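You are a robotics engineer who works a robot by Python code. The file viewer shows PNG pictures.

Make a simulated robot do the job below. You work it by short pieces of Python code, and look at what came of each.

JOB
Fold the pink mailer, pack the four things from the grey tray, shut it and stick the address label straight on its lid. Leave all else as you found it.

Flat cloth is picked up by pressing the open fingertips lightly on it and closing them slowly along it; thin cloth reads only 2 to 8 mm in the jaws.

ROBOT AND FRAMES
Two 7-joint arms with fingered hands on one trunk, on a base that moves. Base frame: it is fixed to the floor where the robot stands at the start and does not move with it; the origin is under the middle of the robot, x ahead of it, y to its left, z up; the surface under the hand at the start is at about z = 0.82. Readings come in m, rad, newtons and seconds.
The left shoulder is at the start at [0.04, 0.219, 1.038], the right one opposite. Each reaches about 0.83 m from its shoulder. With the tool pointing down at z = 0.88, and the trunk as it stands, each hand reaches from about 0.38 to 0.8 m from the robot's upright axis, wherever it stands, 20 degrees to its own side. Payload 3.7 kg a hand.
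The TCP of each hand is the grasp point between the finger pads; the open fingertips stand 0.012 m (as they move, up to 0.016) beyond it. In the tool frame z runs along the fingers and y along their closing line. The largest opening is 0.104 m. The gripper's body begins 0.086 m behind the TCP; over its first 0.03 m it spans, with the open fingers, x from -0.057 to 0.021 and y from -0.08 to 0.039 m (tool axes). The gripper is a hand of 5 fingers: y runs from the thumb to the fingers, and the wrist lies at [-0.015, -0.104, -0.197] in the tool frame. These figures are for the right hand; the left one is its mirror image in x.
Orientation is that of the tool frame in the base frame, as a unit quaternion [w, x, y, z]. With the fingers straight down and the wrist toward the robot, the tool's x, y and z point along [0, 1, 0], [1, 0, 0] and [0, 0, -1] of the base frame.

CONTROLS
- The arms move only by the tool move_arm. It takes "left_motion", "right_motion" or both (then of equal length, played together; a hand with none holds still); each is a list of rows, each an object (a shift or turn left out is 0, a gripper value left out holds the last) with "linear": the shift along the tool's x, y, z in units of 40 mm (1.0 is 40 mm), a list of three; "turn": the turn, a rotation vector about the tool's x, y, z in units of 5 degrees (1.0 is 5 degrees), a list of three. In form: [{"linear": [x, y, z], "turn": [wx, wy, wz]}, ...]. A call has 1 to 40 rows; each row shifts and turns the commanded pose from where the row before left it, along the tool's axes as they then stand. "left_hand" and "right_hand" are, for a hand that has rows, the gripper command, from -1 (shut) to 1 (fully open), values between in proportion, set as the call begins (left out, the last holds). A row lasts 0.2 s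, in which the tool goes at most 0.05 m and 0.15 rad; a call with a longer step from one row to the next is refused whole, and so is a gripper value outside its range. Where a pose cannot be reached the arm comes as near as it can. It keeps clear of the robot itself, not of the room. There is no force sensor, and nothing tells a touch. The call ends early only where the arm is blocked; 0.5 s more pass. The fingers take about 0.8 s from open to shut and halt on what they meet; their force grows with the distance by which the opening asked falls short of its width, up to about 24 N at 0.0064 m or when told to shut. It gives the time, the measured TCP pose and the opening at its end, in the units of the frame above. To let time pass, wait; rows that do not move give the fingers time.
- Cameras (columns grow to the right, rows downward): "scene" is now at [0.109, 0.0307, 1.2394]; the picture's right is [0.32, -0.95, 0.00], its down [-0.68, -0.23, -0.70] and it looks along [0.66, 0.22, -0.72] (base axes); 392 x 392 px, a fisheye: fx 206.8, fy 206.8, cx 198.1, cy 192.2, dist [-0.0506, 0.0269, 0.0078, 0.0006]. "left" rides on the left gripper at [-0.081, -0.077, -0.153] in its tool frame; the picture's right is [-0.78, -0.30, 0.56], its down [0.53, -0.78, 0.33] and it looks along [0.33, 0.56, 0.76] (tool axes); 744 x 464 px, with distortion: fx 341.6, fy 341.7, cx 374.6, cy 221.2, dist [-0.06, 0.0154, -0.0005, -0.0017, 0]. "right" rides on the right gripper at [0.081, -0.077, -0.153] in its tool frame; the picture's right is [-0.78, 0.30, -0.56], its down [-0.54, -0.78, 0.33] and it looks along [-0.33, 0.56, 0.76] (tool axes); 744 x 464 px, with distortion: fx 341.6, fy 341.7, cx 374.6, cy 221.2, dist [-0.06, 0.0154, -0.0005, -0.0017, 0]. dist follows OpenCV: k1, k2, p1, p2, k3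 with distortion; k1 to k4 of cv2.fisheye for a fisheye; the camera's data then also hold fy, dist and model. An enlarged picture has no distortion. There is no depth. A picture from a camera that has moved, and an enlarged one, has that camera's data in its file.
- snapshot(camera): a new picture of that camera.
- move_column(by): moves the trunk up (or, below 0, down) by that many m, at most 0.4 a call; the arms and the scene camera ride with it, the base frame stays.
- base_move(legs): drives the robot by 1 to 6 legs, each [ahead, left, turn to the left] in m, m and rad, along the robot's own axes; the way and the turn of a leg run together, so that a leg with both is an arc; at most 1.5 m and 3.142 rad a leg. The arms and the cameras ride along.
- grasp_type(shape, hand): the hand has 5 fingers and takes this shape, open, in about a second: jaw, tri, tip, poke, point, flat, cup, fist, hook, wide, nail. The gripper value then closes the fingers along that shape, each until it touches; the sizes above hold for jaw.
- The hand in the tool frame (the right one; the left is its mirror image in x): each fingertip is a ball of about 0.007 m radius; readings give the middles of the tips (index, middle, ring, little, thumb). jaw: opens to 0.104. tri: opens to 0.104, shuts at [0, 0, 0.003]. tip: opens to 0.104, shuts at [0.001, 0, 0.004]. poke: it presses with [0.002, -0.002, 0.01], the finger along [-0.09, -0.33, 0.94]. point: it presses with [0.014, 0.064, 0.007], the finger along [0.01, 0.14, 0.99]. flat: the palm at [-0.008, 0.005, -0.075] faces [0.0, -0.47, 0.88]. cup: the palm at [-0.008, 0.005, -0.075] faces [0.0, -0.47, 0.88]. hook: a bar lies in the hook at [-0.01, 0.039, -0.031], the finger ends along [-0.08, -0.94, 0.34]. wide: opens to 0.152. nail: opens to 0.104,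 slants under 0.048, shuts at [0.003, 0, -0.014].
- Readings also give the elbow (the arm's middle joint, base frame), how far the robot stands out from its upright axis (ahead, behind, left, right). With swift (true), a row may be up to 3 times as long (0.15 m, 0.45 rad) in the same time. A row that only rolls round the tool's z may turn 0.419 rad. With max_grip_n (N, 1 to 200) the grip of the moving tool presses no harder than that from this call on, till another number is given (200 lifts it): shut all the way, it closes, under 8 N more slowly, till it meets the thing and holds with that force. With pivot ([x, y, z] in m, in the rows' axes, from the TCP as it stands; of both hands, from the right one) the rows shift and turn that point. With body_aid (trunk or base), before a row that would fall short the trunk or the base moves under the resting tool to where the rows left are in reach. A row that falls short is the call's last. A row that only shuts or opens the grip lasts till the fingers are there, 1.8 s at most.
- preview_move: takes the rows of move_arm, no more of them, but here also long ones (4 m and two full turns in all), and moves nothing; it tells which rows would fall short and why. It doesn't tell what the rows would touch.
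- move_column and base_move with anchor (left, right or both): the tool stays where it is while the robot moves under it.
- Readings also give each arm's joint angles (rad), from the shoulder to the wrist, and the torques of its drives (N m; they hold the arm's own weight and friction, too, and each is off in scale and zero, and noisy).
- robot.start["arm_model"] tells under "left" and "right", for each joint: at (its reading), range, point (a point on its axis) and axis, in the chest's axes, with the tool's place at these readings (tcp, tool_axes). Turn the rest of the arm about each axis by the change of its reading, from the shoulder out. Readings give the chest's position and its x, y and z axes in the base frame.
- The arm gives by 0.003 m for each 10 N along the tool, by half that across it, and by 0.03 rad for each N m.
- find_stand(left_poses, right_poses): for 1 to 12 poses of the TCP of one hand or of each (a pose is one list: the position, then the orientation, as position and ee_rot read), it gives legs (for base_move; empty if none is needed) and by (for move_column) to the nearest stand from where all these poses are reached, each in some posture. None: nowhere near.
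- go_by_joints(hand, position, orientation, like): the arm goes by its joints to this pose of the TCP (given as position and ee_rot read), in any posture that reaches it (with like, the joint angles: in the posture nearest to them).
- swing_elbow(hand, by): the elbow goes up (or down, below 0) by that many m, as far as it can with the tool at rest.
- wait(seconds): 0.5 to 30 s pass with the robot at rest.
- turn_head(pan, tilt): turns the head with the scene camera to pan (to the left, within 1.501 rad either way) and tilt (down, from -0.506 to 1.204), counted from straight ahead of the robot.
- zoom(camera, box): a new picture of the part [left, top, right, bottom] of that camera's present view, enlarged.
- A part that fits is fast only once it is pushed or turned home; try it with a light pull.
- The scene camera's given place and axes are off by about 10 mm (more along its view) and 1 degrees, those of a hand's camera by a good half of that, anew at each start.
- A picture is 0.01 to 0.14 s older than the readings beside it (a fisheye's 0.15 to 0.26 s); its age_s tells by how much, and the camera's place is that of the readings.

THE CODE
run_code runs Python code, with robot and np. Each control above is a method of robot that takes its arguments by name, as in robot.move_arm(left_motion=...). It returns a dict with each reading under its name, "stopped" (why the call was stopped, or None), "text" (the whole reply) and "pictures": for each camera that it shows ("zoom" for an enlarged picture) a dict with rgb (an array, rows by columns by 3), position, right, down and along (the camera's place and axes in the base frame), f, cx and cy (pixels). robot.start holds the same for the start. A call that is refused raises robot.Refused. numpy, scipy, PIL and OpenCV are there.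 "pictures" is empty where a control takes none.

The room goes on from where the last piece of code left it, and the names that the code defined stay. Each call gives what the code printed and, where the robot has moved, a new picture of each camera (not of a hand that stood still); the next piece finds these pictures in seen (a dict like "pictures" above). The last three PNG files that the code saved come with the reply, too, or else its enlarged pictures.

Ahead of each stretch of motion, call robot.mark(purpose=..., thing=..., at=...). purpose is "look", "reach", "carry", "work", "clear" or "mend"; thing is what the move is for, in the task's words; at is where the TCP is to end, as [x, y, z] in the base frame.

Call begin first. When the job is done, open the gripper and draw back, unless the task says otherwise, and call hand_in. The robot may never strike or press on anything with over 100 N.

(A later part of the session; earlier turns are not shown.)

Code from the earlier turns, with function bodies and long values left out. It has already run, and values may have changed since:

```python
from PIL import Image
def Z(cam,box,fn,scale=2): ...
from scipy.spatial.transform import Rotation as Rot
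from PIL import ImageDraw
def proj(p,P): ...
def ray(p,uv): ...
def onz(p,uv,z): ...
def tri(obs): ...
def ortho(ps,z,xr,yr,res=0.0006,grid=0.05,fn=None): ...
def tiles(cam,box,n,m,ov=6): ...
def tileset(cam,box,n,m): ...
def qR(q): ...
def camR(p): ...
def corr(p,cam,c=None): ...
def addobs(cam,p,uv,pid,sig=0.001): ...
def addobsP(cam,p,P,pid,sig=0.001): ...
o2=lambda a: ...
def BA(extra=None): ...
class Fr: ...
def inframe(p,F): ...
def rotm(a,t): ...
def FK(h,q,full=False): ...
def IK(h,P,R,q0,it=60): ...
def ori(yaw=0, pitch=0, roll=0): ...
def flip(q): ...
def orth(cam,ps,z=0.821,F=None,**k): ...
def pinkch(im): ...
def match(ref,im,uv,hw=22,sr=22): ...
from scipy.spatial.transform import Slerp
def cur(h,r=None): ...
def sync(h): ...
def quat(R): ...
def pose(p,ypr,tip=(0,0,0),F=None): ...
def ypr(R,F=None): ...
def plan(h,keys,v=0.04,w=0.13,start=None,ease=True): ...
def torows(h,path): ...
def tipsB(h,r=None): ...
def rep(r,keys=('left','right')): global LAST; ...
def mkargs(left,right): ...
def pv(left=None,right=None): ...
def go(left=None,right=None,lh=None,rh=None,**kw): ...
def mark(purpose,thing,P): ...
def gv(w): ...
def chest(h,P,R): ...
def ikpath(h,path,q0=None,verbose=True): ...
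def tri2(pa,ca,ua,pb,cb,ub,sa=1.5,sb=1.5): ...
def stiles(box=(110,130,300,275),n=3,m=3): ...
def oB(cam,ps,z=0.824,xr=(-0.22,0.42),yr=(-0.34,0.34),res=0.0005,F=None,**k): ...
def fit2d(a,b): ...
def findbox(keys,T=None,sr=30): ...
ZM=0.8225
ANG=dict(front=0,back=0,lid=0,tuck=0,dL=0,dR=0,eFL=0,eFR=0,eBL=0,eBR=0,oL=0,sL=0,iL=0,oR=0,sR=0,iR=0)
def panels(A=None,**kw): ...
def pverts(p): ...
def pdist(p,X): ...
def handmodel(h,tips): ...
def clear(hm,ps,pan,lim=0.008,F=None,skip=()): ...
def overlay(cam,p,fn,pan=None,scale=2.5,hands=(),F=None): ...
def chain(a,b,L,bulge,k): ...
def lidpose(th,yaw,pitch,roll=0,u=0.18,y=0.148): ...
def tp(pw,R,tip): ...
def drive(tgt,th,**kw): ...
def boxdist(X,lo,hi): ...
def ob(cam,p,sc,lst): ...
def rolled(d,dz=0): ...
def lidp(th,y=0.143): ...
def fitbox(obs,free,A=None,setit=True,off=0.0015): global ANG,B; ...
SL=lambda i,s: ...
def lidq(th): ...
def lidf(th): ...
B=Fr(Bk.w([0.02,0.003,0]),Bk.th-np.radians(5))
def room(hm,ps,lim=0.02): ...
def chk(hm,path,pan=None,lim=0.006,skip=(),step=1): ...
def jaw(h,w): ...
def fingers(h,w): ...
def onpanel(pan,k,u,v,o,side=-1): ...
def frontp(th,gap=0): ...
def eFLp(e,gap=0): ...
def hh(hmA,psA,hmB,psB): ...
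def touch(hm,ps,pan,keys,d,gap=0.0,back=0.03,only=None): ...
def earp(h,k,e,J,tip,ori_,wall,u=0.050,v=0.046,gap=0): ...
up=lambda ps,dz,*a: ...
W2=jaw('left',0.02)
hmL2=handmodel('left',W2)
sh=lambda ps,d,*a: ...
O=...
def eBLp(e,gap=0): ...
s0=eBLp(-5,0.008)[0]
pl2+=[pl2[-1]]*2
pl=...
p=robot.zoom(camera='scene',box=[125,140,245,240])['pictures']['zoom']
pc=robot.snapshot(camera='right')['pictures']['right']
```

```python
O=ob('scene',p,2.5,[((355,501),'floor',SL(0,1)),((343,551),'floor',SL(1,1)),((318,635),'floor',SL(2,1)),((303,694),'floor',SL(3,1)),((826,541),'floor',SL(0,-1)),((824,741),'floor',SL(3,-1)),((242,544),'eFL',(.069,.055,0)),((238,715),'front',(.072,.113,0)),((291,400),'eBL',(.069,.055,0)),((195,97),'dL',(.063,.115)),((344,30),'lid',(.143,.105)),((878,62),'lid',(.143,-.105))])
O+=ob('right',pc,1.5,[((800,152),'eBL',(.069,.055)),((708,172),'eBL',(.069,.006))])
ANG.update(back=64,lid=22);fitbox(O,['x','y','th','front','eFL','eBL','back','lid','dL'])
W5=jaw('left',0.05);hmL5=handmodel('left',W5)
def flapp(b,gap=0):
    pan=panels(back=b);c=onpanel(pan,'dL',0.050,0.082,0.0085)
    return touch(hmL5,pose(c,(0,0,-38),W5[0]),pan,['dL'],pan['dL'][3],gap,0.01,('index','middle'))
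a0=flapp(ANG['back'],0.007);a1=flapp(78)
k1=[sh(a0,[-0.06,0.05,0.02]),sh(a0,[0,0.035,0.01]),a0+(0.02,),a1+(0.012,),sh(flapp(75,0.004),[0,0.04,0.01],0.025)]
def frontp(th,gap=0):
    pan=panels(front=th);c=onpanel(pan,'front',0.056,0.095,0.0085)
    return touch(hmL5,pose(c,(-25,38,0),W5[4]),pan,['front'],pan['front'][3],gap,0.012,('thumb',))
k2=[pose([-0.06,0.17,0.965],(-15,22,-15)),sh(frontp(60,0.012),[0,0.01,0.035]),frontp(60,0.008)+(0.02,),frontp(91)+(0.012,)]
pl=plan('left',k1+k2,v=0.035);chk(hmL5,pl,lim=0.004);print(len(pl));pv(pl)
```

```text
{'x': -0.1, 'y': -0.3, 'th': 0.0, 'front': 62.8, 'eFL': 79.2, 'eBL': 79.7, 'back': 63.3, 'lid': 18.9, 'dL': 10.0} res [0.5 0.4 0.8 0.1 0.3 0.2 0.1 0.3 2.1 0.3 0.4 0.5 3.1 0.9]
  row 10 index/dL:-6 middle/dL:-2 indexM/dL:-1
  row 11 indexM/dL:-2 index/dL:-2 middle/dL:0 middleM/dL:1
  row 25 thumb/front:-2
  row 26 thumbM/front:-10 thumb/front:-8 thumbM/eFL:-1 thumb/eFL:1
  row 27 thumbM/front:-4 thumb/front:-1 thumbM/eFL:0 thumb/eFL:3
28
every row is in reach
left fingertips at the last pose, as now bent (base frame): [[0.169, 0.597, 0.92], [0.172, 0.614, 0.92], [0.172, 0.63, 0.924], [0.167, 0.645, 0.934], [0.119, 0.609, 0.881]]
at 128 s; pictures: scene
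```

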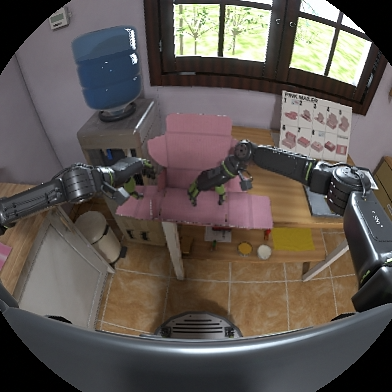

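```python
a1=flapp(77)
k1=[sh(a0,[-0.06,0.05,0.02]),sh(a0,[0,0.035,0.01]),a0+(0.02,),a1+(0.012,),sh(flapp(74,0.004),[0,0.04,0.01],0.025)]
pl=plan('left',k1,v=0.035)
mark('mend','pink mailer back wall',a1[0]);r=go(pl)
pl=plan('left',k2,v=0.035);pl+=[pl[-1]]*2
mark('mend','pink mailer front wall',pl[-1][0]);r=go(pl)
p=robot.zoom(camera='scene',box=[125,140,245,240])['pictures']['zoom'];overlay('scene',p,'b.png',panels(back=75,front=90))
```

```text
t 131.6 stopped None
  left [0.0593 0.2032 0.9857] [ -0.1  -0.  -38.1] w 0.0502 jaw err mm [-2.1 -0.7  2. ] rot [-0.1  0.  -0.1] 
    q [1.381, 0.927, -1.484, 1.374, 1.906, -0.67, 0.344] tq [13.19, 2.62, 7.38, 0.77, 0.23, 0.81, -0.22]
t 135.1 stopped None
  left [-0.0611  0.0853  0.904 ] [-24.6  38.   -0.2] w 0.0507 jaw err mm [-1.2  0.4  2.3] rot [-0.2  0.1  0.2] 
    q [0.696, 0.99, -1.297, 2.128, -0.398, -0.581, 1.456] tq [8.61, 5.28, 6.42, 4.18, -0.91, 0.03, -0.11]
at 135 s; pictures: scene, left, b.png
```

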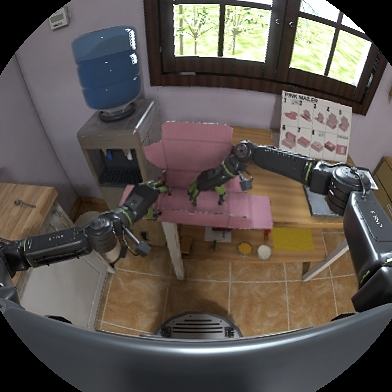

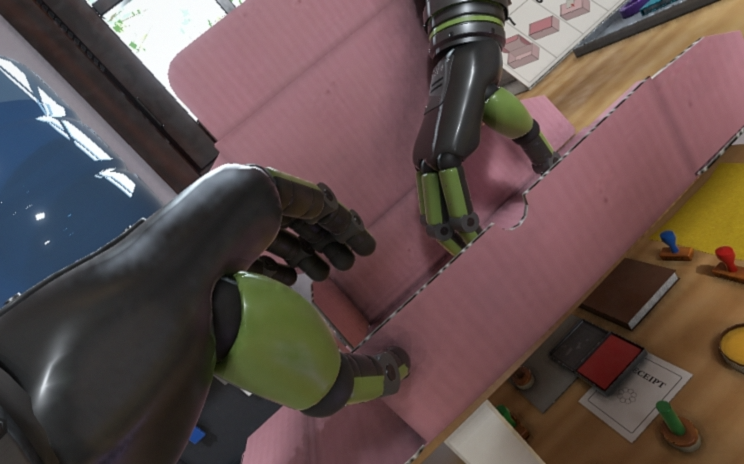

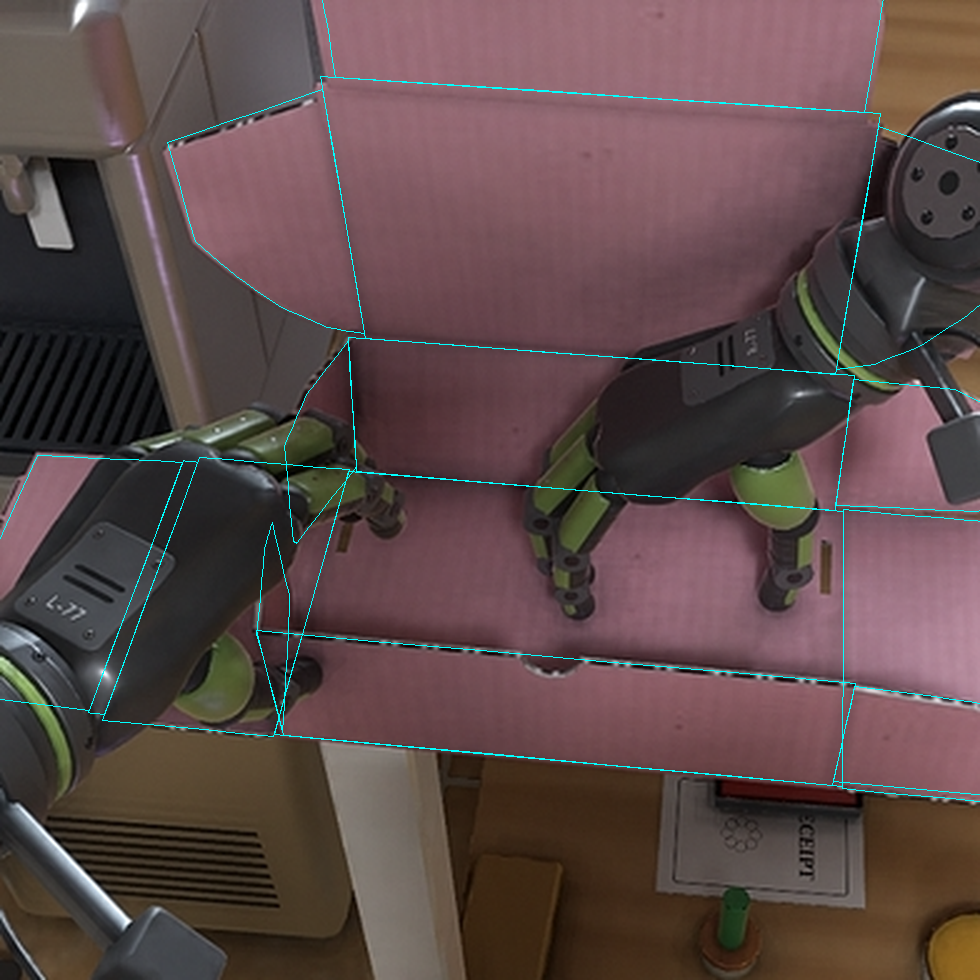

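```python
import inspect
print(ANG, B.th, B.w(np.zeros(3)))
```

```text
{'front': np.float64(62.79264731719929), 'back': np.float64(63.28480128355046), 'lid': np.float64(18.868193108809756), 'tuck': np.float64(0.5996061232142263), 'dL': np.float64(10.018343997251188), 'dR': np.float64(-0.3011269843529346), 'eFL': np.float64(79.21508635745845), 'eFR': 0, 'eBL': np.float64(79.73059381954754), 'eBR': np.float64(-4.162887193892498), 'oL': np.float64(0.08336340749410431), 'sL': 0, 'iL': 0, 'oR': 0, 'sR': 0, 'iR': 0} 0.3072483330558231 [0.2261 0.5442 0.    ]
at 135 s; pictures: none, as the robot has not moved
```

```python
pics={c:robot.snapshot(camera=c)['pictures'][c] for c in ['scene','left','right']}
pan=panels(front=90,back=75)
overlay('scene',pics['scene'],'s.png',pan,3)
overlay('left',pics['left'],'l.png',pan,2)
overlay('right',pics['right'],'r.png',pan,2)
```

```text
at 135 s; pictures: s.png, l.png, r.png
```

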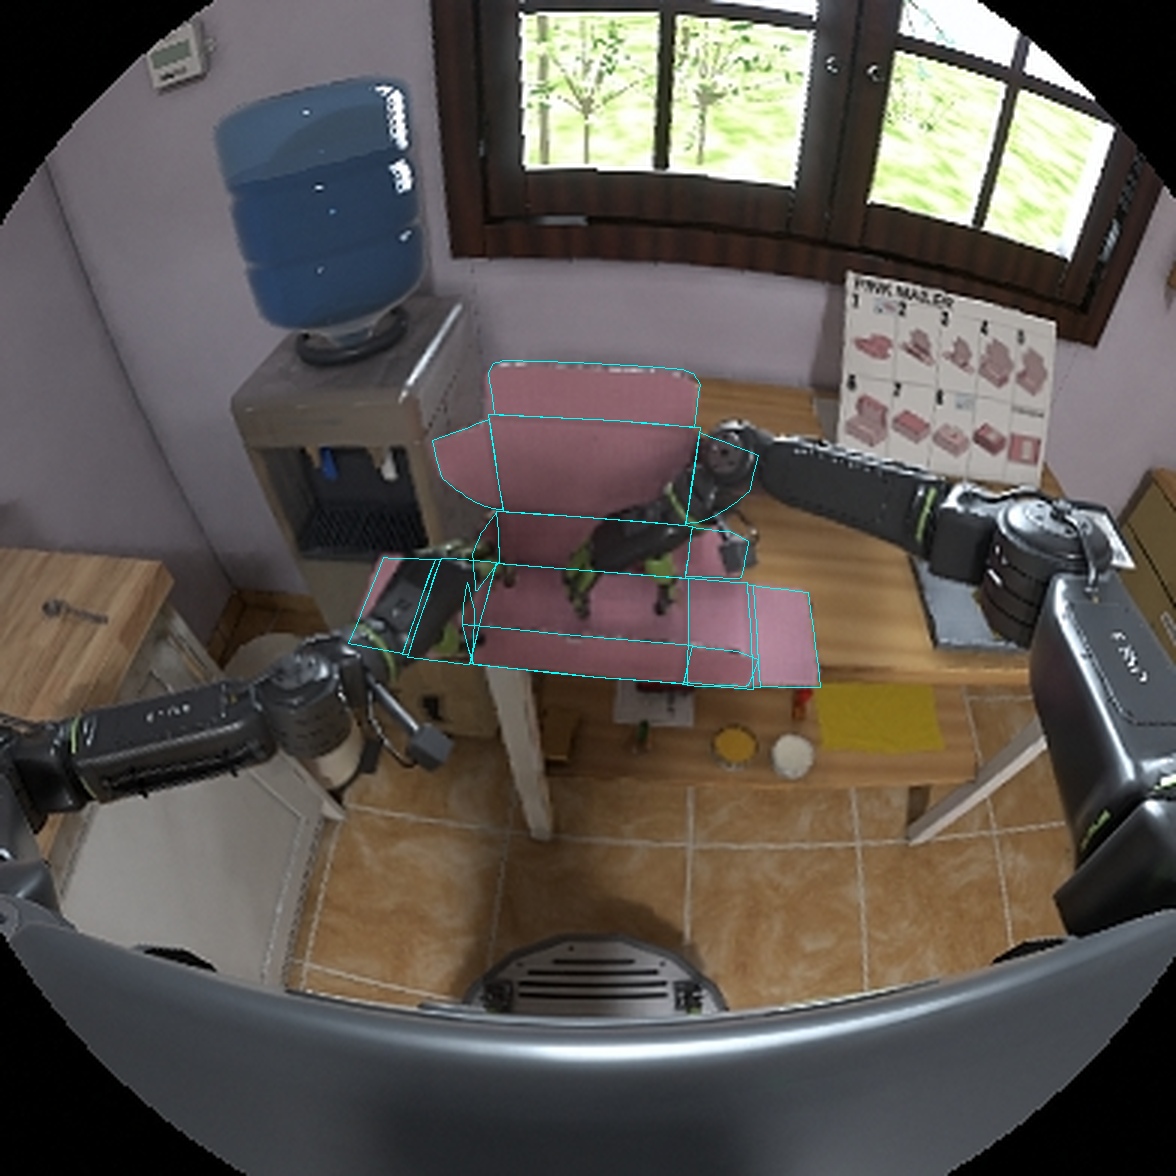

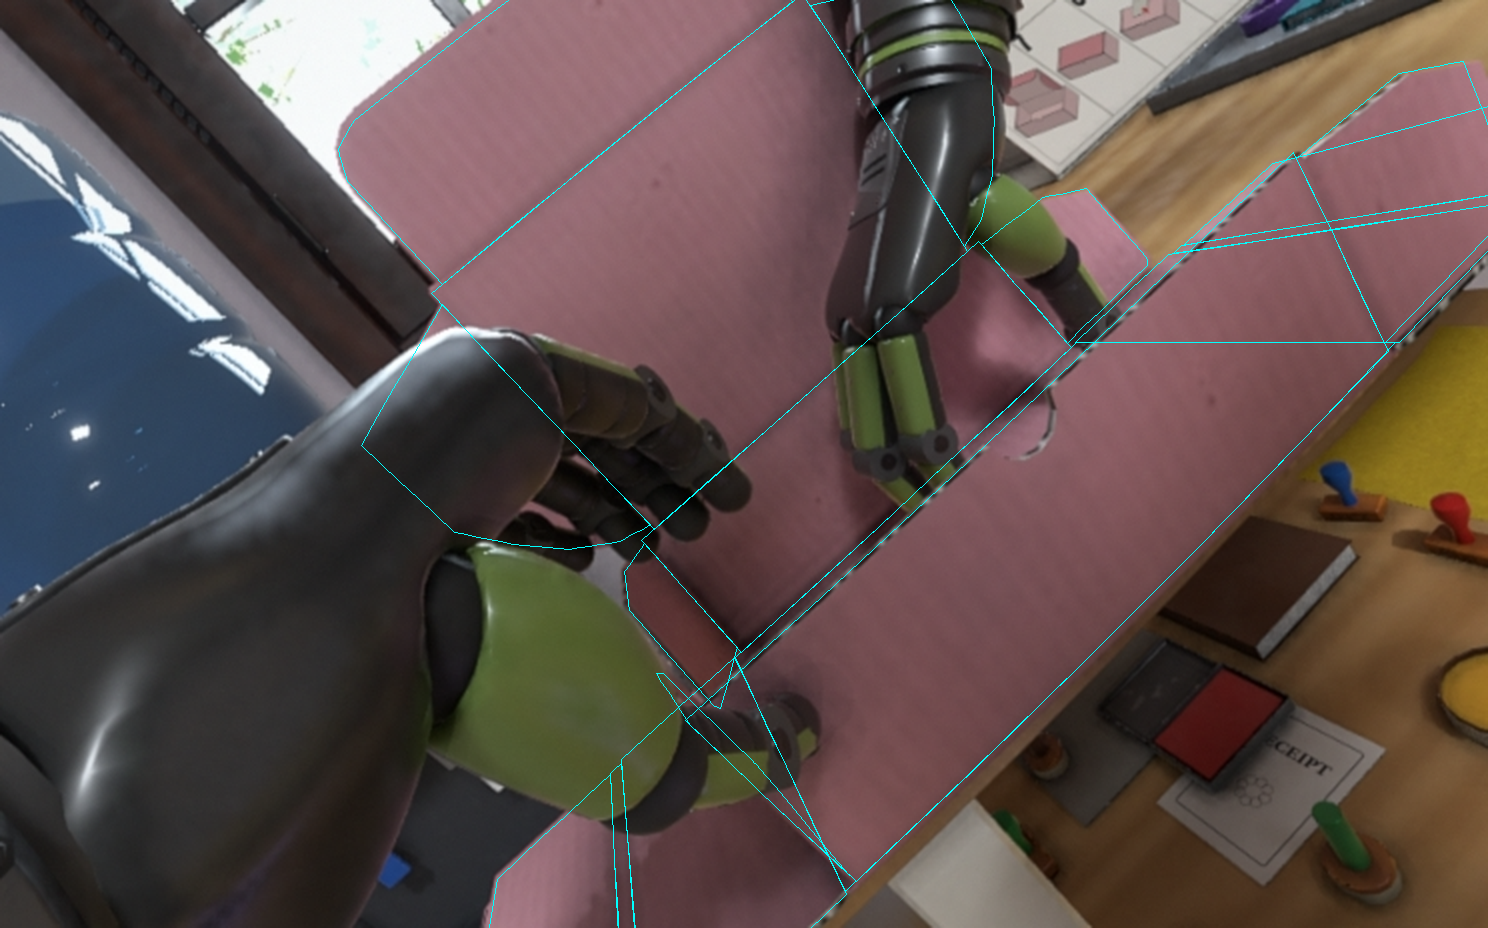

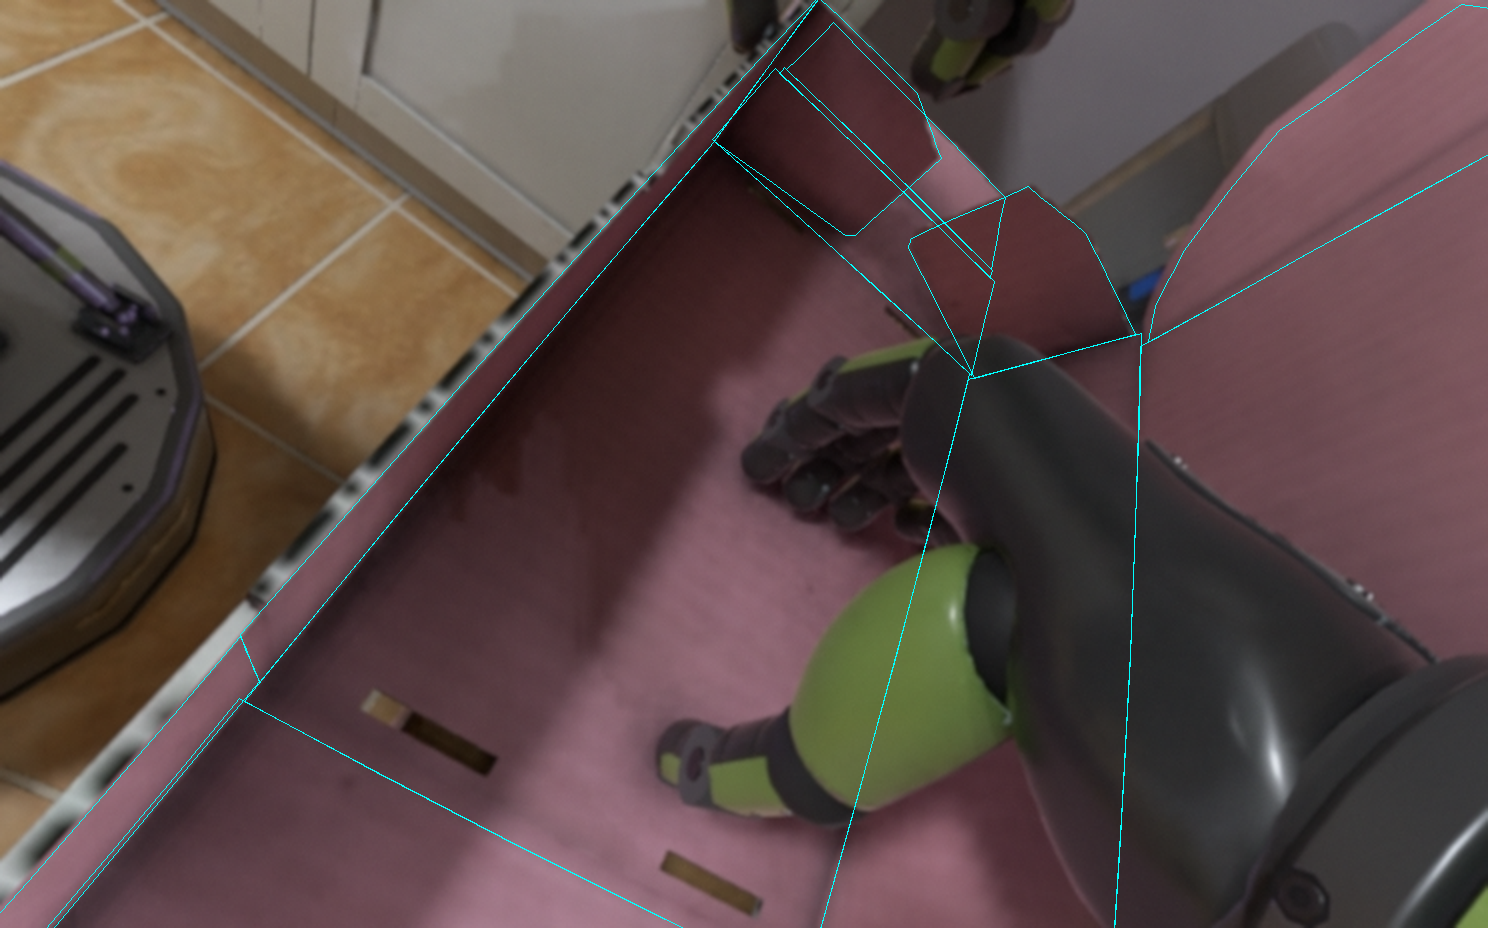

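```python
ANG.update(front=77,back=75,lid=20,dL=11)
from scipy.optimize import minimize
import matplotlib; 
```

```text
Traceback (most recent call last):
  File "code88", line 3, in <module>
    import matplotlib;
    ^^^^^^^^^^^^^^^^^
ModuleNotFoundError: No module named 'matplotlib'
at 135 s; pictures: none, as the robot has not moved
```

```python
def chain2(a):
    a=np.radians(np.cumsum(a));L=[.0725,.007,.073];P=[np.array([.117,ZM])]
    for t,l in zip(a,L): P.append(P[-1]+l*np.array([np.cos(t),np.sin(t)]))
    return np.array(P),a
def sd2(P,X):
    best=np.full(len(X),9.);
    for a,b in zip(P[:-1],P[1:]):
        e=b-a;t=np.clip((X-a)@e/(e@e),0,1);best=np.minimum(best,np.linalg.norm(X-a-t[:,None]*e,axis=1))
    return best-.0015
def sph2(hm,ps,s):
    X=B.l(ps[0]+hm[0]@ps[1].T);dx=np.maximum(np.abs(X[:,0])-.073,0);m=dx<hm[1]
    return np.c_[s*X[m,1],X[m,2]],np.sqrt(hm[1][m]**2-dx[m]**2),[n for n,k in zip(hm[2],m) if k]
def sim2(seq,s=1,k1=1.,a0=(0,0,0),s0=(0,0,0),sub=10,lim=1):
    a=np.array(a0,float);s0=np.array(s0,float);K=np.array([1,k1,k1]);out=[];prev=seq[0]
    for hm,ps in seq:
        sl=Slerp([0,1],Rot.from_matrix([prev[1][1],ps[1]]))
        for t in np.arange(1,sub+1)/sub:
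            X,r,n=sph2(hm,(prev[1][0]*(1-t)+ps[0]*t,sl(t).as_matrix()),s);ap=a.copy()
            def E(x):
                P,_=chain2(x);pen=np.maximum(r-sd2(P,X),0)*1000 if len(X) else np.zeros(1)
                return .5*(K*(x-s0)**2).sum()+(K*7*np.sqrt((x-ap)**2+.05)).sum()+400*(pen**2).sum()+10*max(x[0]-91,0)**2+20*(np.maximum(x[1:]-105,0)**2).sum()+20*max(x[1]+x[2]-181,0)**2
            for it in range(6):
                o=minimize(E,a,method='L-BFGS-B',bounds=[(v-4,v+4) for v in a]);d=np.abs(o.x-a).max();a=o.x
                if d<3.9: break
            s0=np.clip(s0,a-70,a+70)
        P,_=chain2(a);c=sorted({n[i] for i in np.where(sd2(P,X)-r<0.0005)[0]}) if len(X) else [];out.append((a.copy(),c,X,r));prev=(hm,ps)
    return out
def draw2(outs,fn,step=1):
    o=outs[::step];W=5;H=(len(o)+W-1)//W;im=Image.new('RGB',(W*330,H*300),'white');d=ImageDraw.Draw(im)
    for i,(a,c,X,r) in enumerate(o):
        f=lambda p:((i%W)*330+(0.31-p[0])*1050,(i//W)*300+(1.04-p[1])*1050)
        for x,rr in zip(X,r):
            if x[0]<.3 and x[1]<1.03: u,v=f(x);d.ellipse([u-rr*1050,v-rr*1050,u+rr*1050,v+rr*1050],outline=(120,120,120))
        d.line([f((0,ZM))]+[f(p) for p in chain2(a)[0]],fill=(255,0,0),width=3);d.text(f((.3,.78)),'%d %s %s'%(i*step,np.round(a),c),fill=(0,0,0));d.line([f((.113,ZM)),f((.113,ZM+.07))],fill=(0,0,255))
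    im.save(fn)
w55=jaw('left',.055);hm55=handmodel('left',w55);F55=w55[:2].mean(0)
def fpose(h,al,ph,r,ypr_,x,J,gap=0):
    sd='L' if h=='left' else 'R';pan=panels(**{'o'+sd:al,'s'+sd:ph/2,'i'+sd:ph/2});c=onpanel(pan,'i'+sd,r,x,.0085);hm=handmodel(h,J)
    return touch(hm,pose(c,ypr_,J[:2].mean(0)),pan,['i'+sd,'s'+sd,'o'+sd],pan['i'+sd][3],gap,0.04,('index','middle','ring','little'))
KA=[fpose('left',0,0,.040,(-45,68,0),-.012,w55,.008),fpose('left',25,12,.040,(-55,62,0),-.010,w55),fpose('left',50,26,.042,(-70,54,0),-.006,w55),fpose('left',75,40,.046,(-85,46,0),-.002,w55),fpose('left',90,55,.050,(-90,42,0),0,w55),fpose('left',90,75,.053,(-90,33,0),0,w55),fpose('left',90,95,.053,(-90,24,0),0,w55),fpose('left',90,118,.050,(-90,15,0),0,w55)]
for k in KA: print(B.l(k[0]),'finger',B.l(k[0]+k[1]@F55),'thumb',B.l(k[0]+k[1]@w55[4]))
pA=plan('left',KA[1:],0.02,0.1,start=KA[0]);print(len(pA))
for k1 in (.4,1,3):
    o=sim2([(hm55,p) for p in [KA[0]]+pA],1,k1);print(k1,[tuple(np.round(x[0]).astype(int).tolist()) for x in o]);draw2(o,'sim%s.png'%k1)
```

```text
[-0.026   0.247   0.7441] finger [-0.012   0.2365  0.7743] thumb [-0.0331  0.2541  0.7098]
[-0.0237  0.2469  0.838 ] finger [-0.01    0.2316  0.8663] thumb [-0.0315  0.258   0.8051]
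[-0.0166  0.2096  0.8972] finger [-0.006   0.1878  0.9223] thumb [-0.0228  0.2265  0.8664]
[-0.0069  0.1508  0.9234] finger [-0.002   0.1238  0.945 ] thumb [-0.0088  0.1729  0.8955]
[-0.0025  0.1066  0.9175] finger [0.     0.0778 0.9371] thumb [-0.0025  0.1307  0.8912]
[-0.0025  0.0953  0.9079] finger [-0.      0.0638  0.9227] thumb [-0.0025  0.1232  0.8857]
[-0.0025  0.0917  0.8941] finger [0.     0.0583 0.9038] thumb [-0.0025  0.1227  0.8765]
[-0.0025  0.0973  0.8784] finger [0.     0.0628 0.8828] thumb [-0.0025  0.1307  0.8659]
20
0.4 [(0, 0, 0), (0, 1, 1), (4, 6, 5), (7, 11, 10), (10, 14, 12), (14, 17, 15), (16, 22, 19), (20, 28, 24), (21, 35, 31), (22, 41, 37), (16, 28, 24), (26, 33, 26), (28, 47, 39), (19, 59, 54), (15, 67, 63), (7, 49, 50), (4, 5, 5), (3, 3, 3), (2, 2, 2), (2, 2, 2), (1, 1, 1)]
1 [(0, 0, 0), (1, 0, 0), (7, 2, 1), (13, 4, 4), (17, 7, 6), (21, 9, 8), (26, 11, 9), (32, 13, 12), (40, 16, 13), (47, 18, 16), (53, 22, 19), (56, 28, 24), (58, 35, 31), (60, 41, 36), (79, 34, 31), (88, 33, 30), (92, 37, 33), (93, 42, 38), (93, 49, 44), (88, 58, 53), (83, 62, 58)]
3 [(0, 0, 0), (1, 0, 0), (8, 1, 1), (15, 1, 1), (21, 2, 2), (26, 3, 3), (32, 4, 4), (39, 5, 4), (47, 6, 5), (55, 6, 6), (64, 7, 6), (73, 8, 7), (82, 9, 8), (91, 9, 8), (96, 18, 15), (97, 25, 21), (97, 32, 27), (97, 39, 34), (96, 48, 42), (93, 57, 51), (92, 61, 56)]
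at 135 s; pictures: sim0.4.png, sim1.png, sim3.png
```

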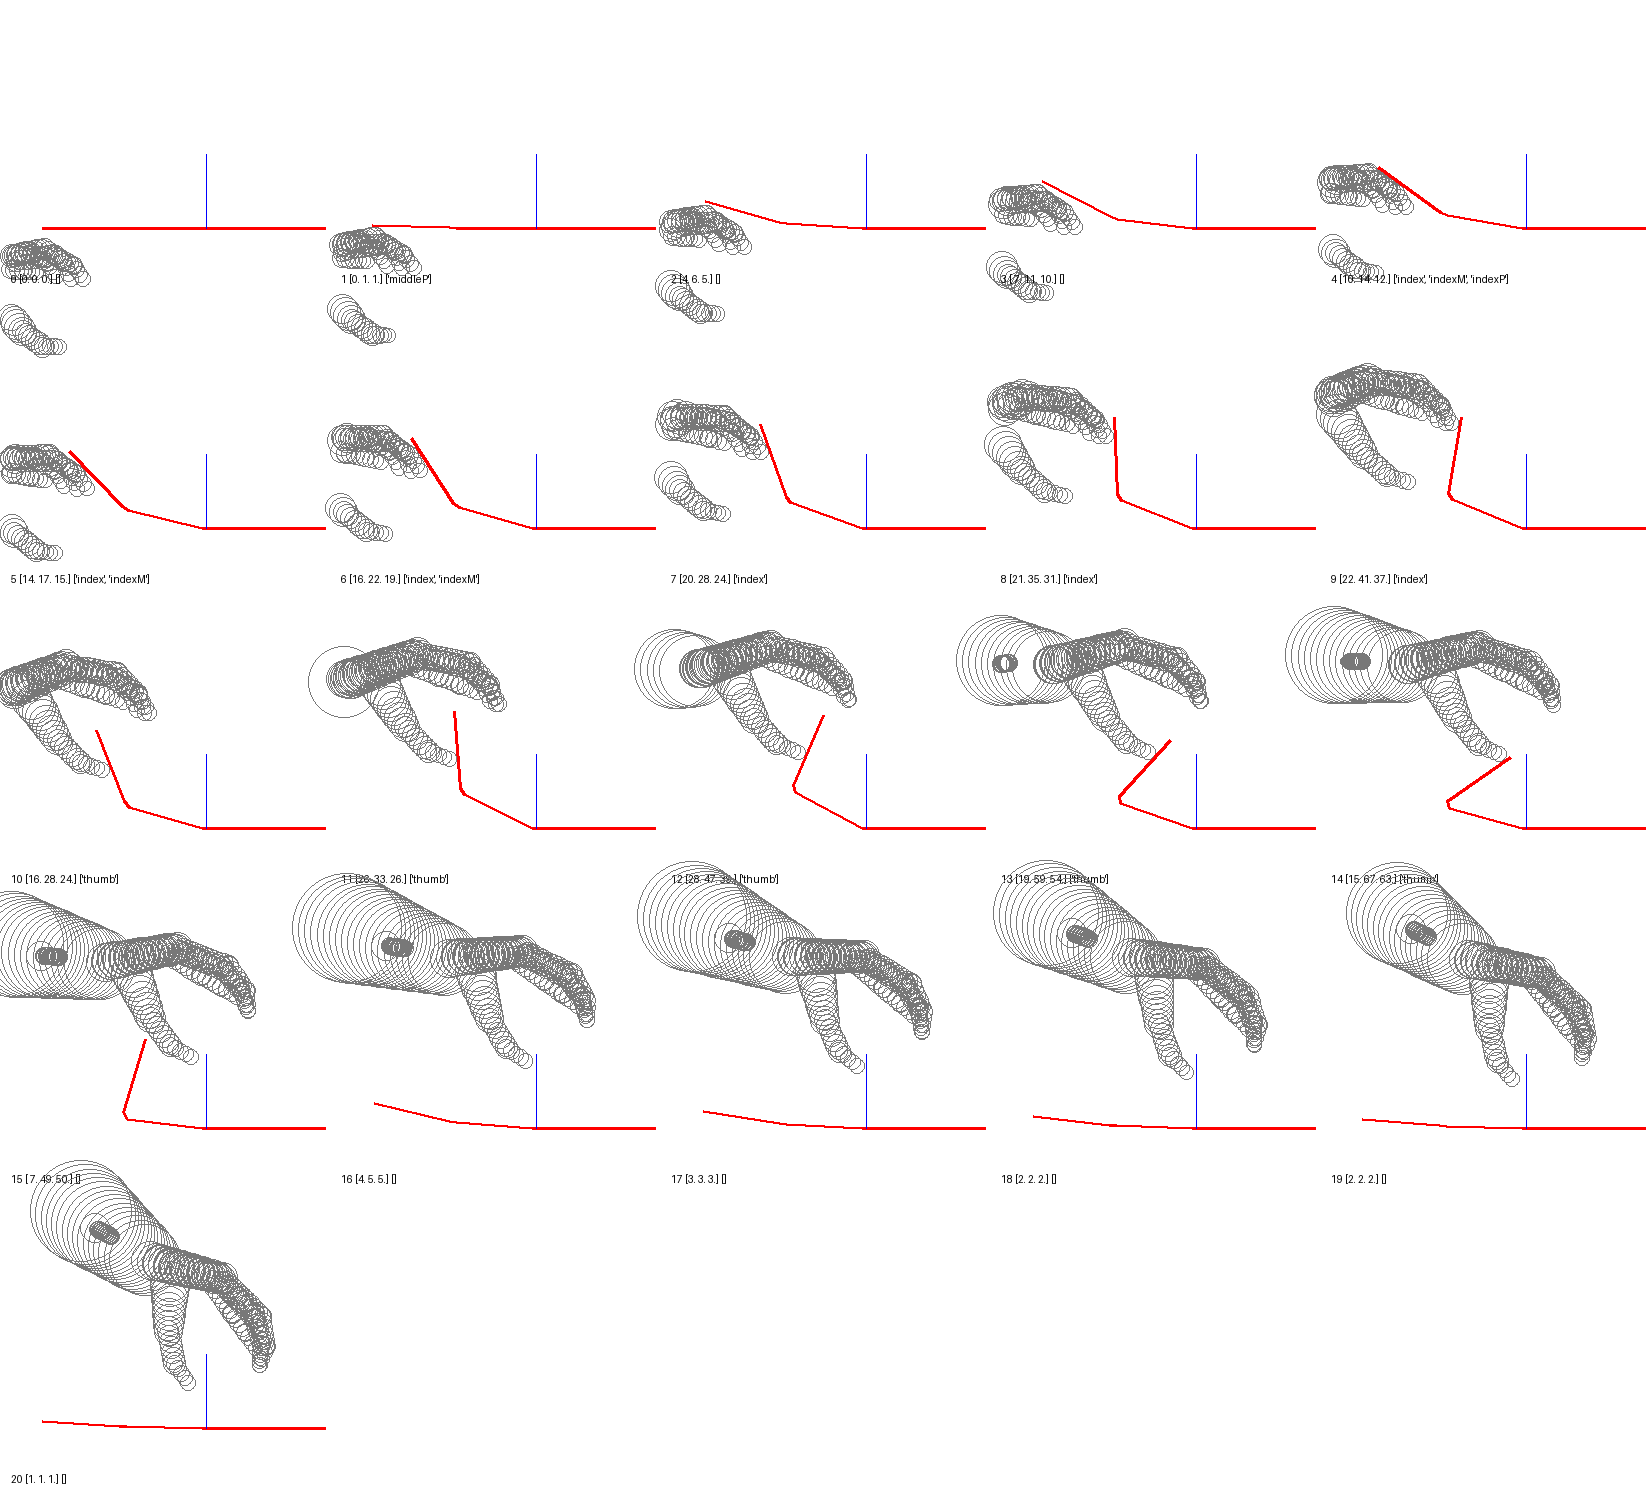

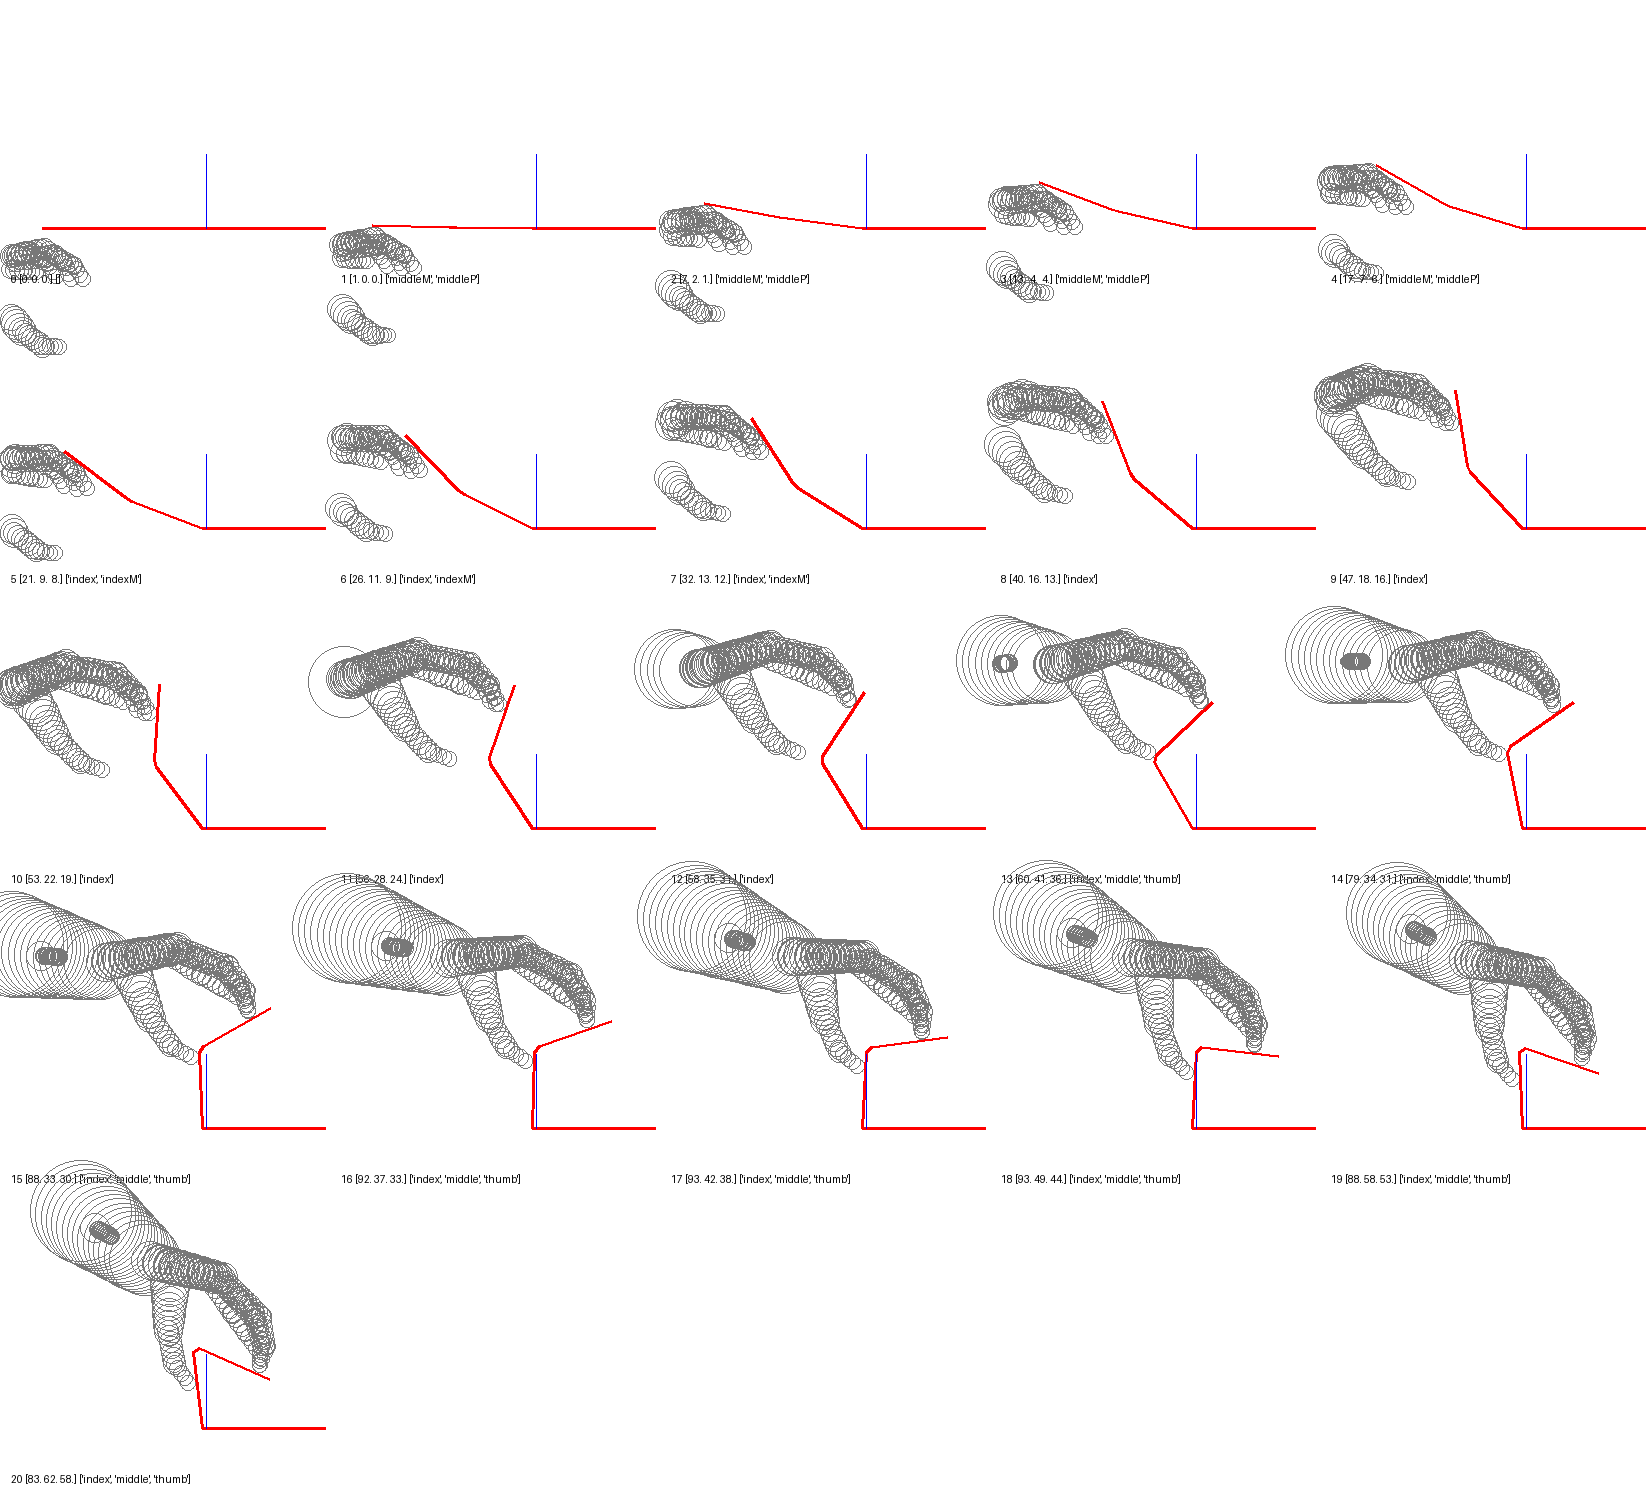

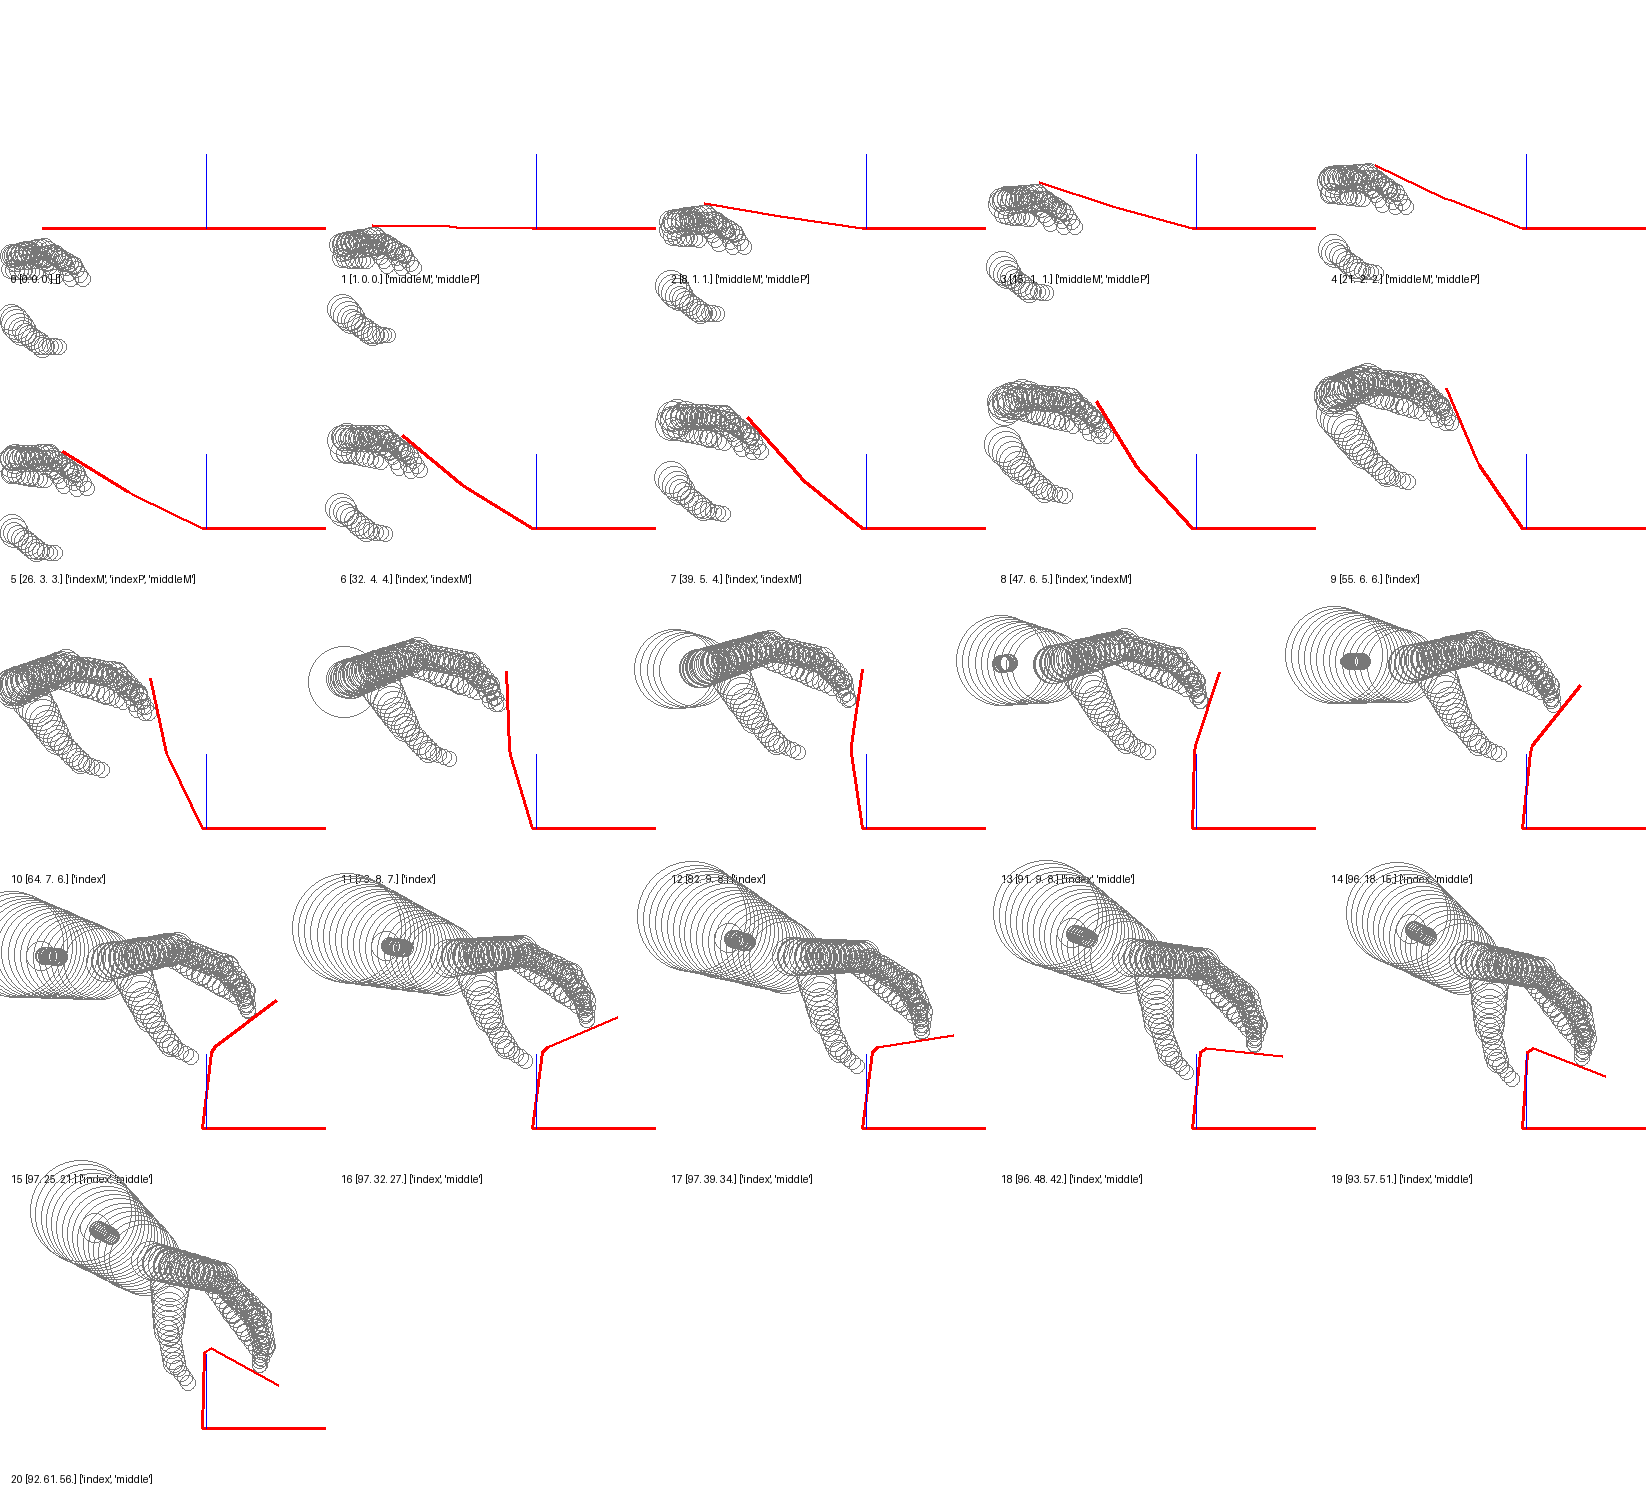

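```python
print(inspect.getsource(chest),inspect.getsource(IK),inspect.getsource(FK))
KA=[fpose('left',0,0,.020,(-45,66,0),-.012,w55,.010),fpose('left',22,10,.022,(-55,62,0),-.010,w55),fpose('left',42,18,.024,(-68,56,0),-.006,w55)]
for k in KA: print(B.l(k[0]),'finger',B.l(k[0]+k[1]@F55),'thumb',B.l(k[0]+k[1]@w55[4]))
k=[pose((-.082,.10,.918),(-25,40,0)),pose((-.115,.19,.895),(-32,50,0)),pose((-.135,.235,.81),(-38,60,0)),pose((-.105,.235,.748),(-42,65,0)),KA[0]]
p1=plan('left',k,0.04);p2=plan('left',KA[1:],0.025,start=KA[0]);print(len(p1),len(p2))
chk(hm55,p1,panels(front=77),0.012);chk(hm55,p2,panels(),0.012,skip=('oL','sL','iL'))
q=ikpath('left',p1+p2);print(q)
r=pv(left=p1+p2)
```

```text
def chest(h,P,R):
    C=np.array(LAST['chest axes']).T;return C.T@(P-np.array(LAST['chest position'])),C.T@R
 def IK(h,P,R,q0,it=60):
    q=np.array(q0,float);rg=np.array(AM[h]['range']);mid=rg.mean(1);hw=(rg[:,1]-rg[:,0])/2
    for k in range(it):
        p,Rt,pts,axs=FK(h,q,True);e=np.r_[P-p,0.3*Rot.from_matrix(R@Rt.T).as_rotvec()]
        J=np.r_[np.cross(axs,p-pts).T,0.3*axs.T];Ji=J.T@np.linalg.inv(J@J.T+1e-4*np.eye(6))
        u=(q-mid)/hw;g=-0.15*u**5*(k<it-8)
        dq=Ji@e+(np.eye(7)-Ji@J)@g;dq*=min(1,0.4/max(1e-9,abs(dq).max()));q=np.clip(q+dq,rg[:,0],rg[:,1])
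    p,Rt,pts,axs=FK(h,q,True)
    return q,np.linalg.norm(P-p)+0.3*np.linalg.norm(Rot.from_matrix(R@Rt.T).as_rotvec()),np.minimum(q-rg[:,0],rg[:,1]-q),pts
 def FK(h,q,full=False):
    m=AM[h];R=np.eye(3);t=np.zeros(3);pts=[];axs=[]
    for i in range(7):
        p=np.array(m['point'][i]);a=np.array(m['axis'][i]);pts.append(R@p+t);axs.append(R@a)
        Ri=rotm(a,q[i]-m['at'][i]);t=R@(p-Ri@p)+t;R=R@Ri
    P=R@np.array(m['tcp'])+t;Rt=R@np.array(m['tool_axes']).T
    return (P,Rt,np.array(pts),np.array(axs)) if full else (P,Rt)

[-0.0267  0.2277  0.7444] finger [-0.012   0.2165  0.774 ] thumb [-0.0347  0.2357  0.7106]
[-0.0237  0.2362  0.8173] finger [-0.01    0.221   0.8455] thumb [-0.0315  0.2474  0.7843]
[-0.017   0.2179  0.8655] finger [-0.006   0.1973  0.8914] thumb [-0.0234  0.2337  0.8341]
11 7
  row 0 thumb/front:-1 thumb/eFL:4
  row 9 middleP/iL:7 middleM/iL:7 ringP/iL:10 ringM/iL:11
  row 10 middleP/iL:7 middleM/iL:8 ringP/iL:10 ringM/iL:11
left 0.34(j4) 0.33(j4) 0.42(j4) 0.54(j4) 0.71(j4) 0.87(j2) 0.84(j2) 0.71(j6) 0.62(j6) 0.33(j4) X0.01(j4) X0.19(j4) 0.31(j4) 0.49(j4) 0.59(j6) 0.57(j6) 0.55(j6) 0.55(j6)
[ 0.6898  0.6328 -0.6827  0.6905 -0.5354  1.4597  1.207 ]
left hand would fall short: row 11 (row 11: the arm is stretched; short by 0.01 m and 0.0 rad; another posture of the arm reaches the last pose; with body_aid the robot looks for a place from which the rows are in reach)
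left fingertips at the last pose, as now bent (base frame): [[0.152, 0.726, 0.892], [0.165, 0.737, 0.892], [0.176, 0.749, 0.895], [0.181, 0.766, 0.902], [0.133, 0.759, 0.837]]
at 135 s; pictures: scene
```

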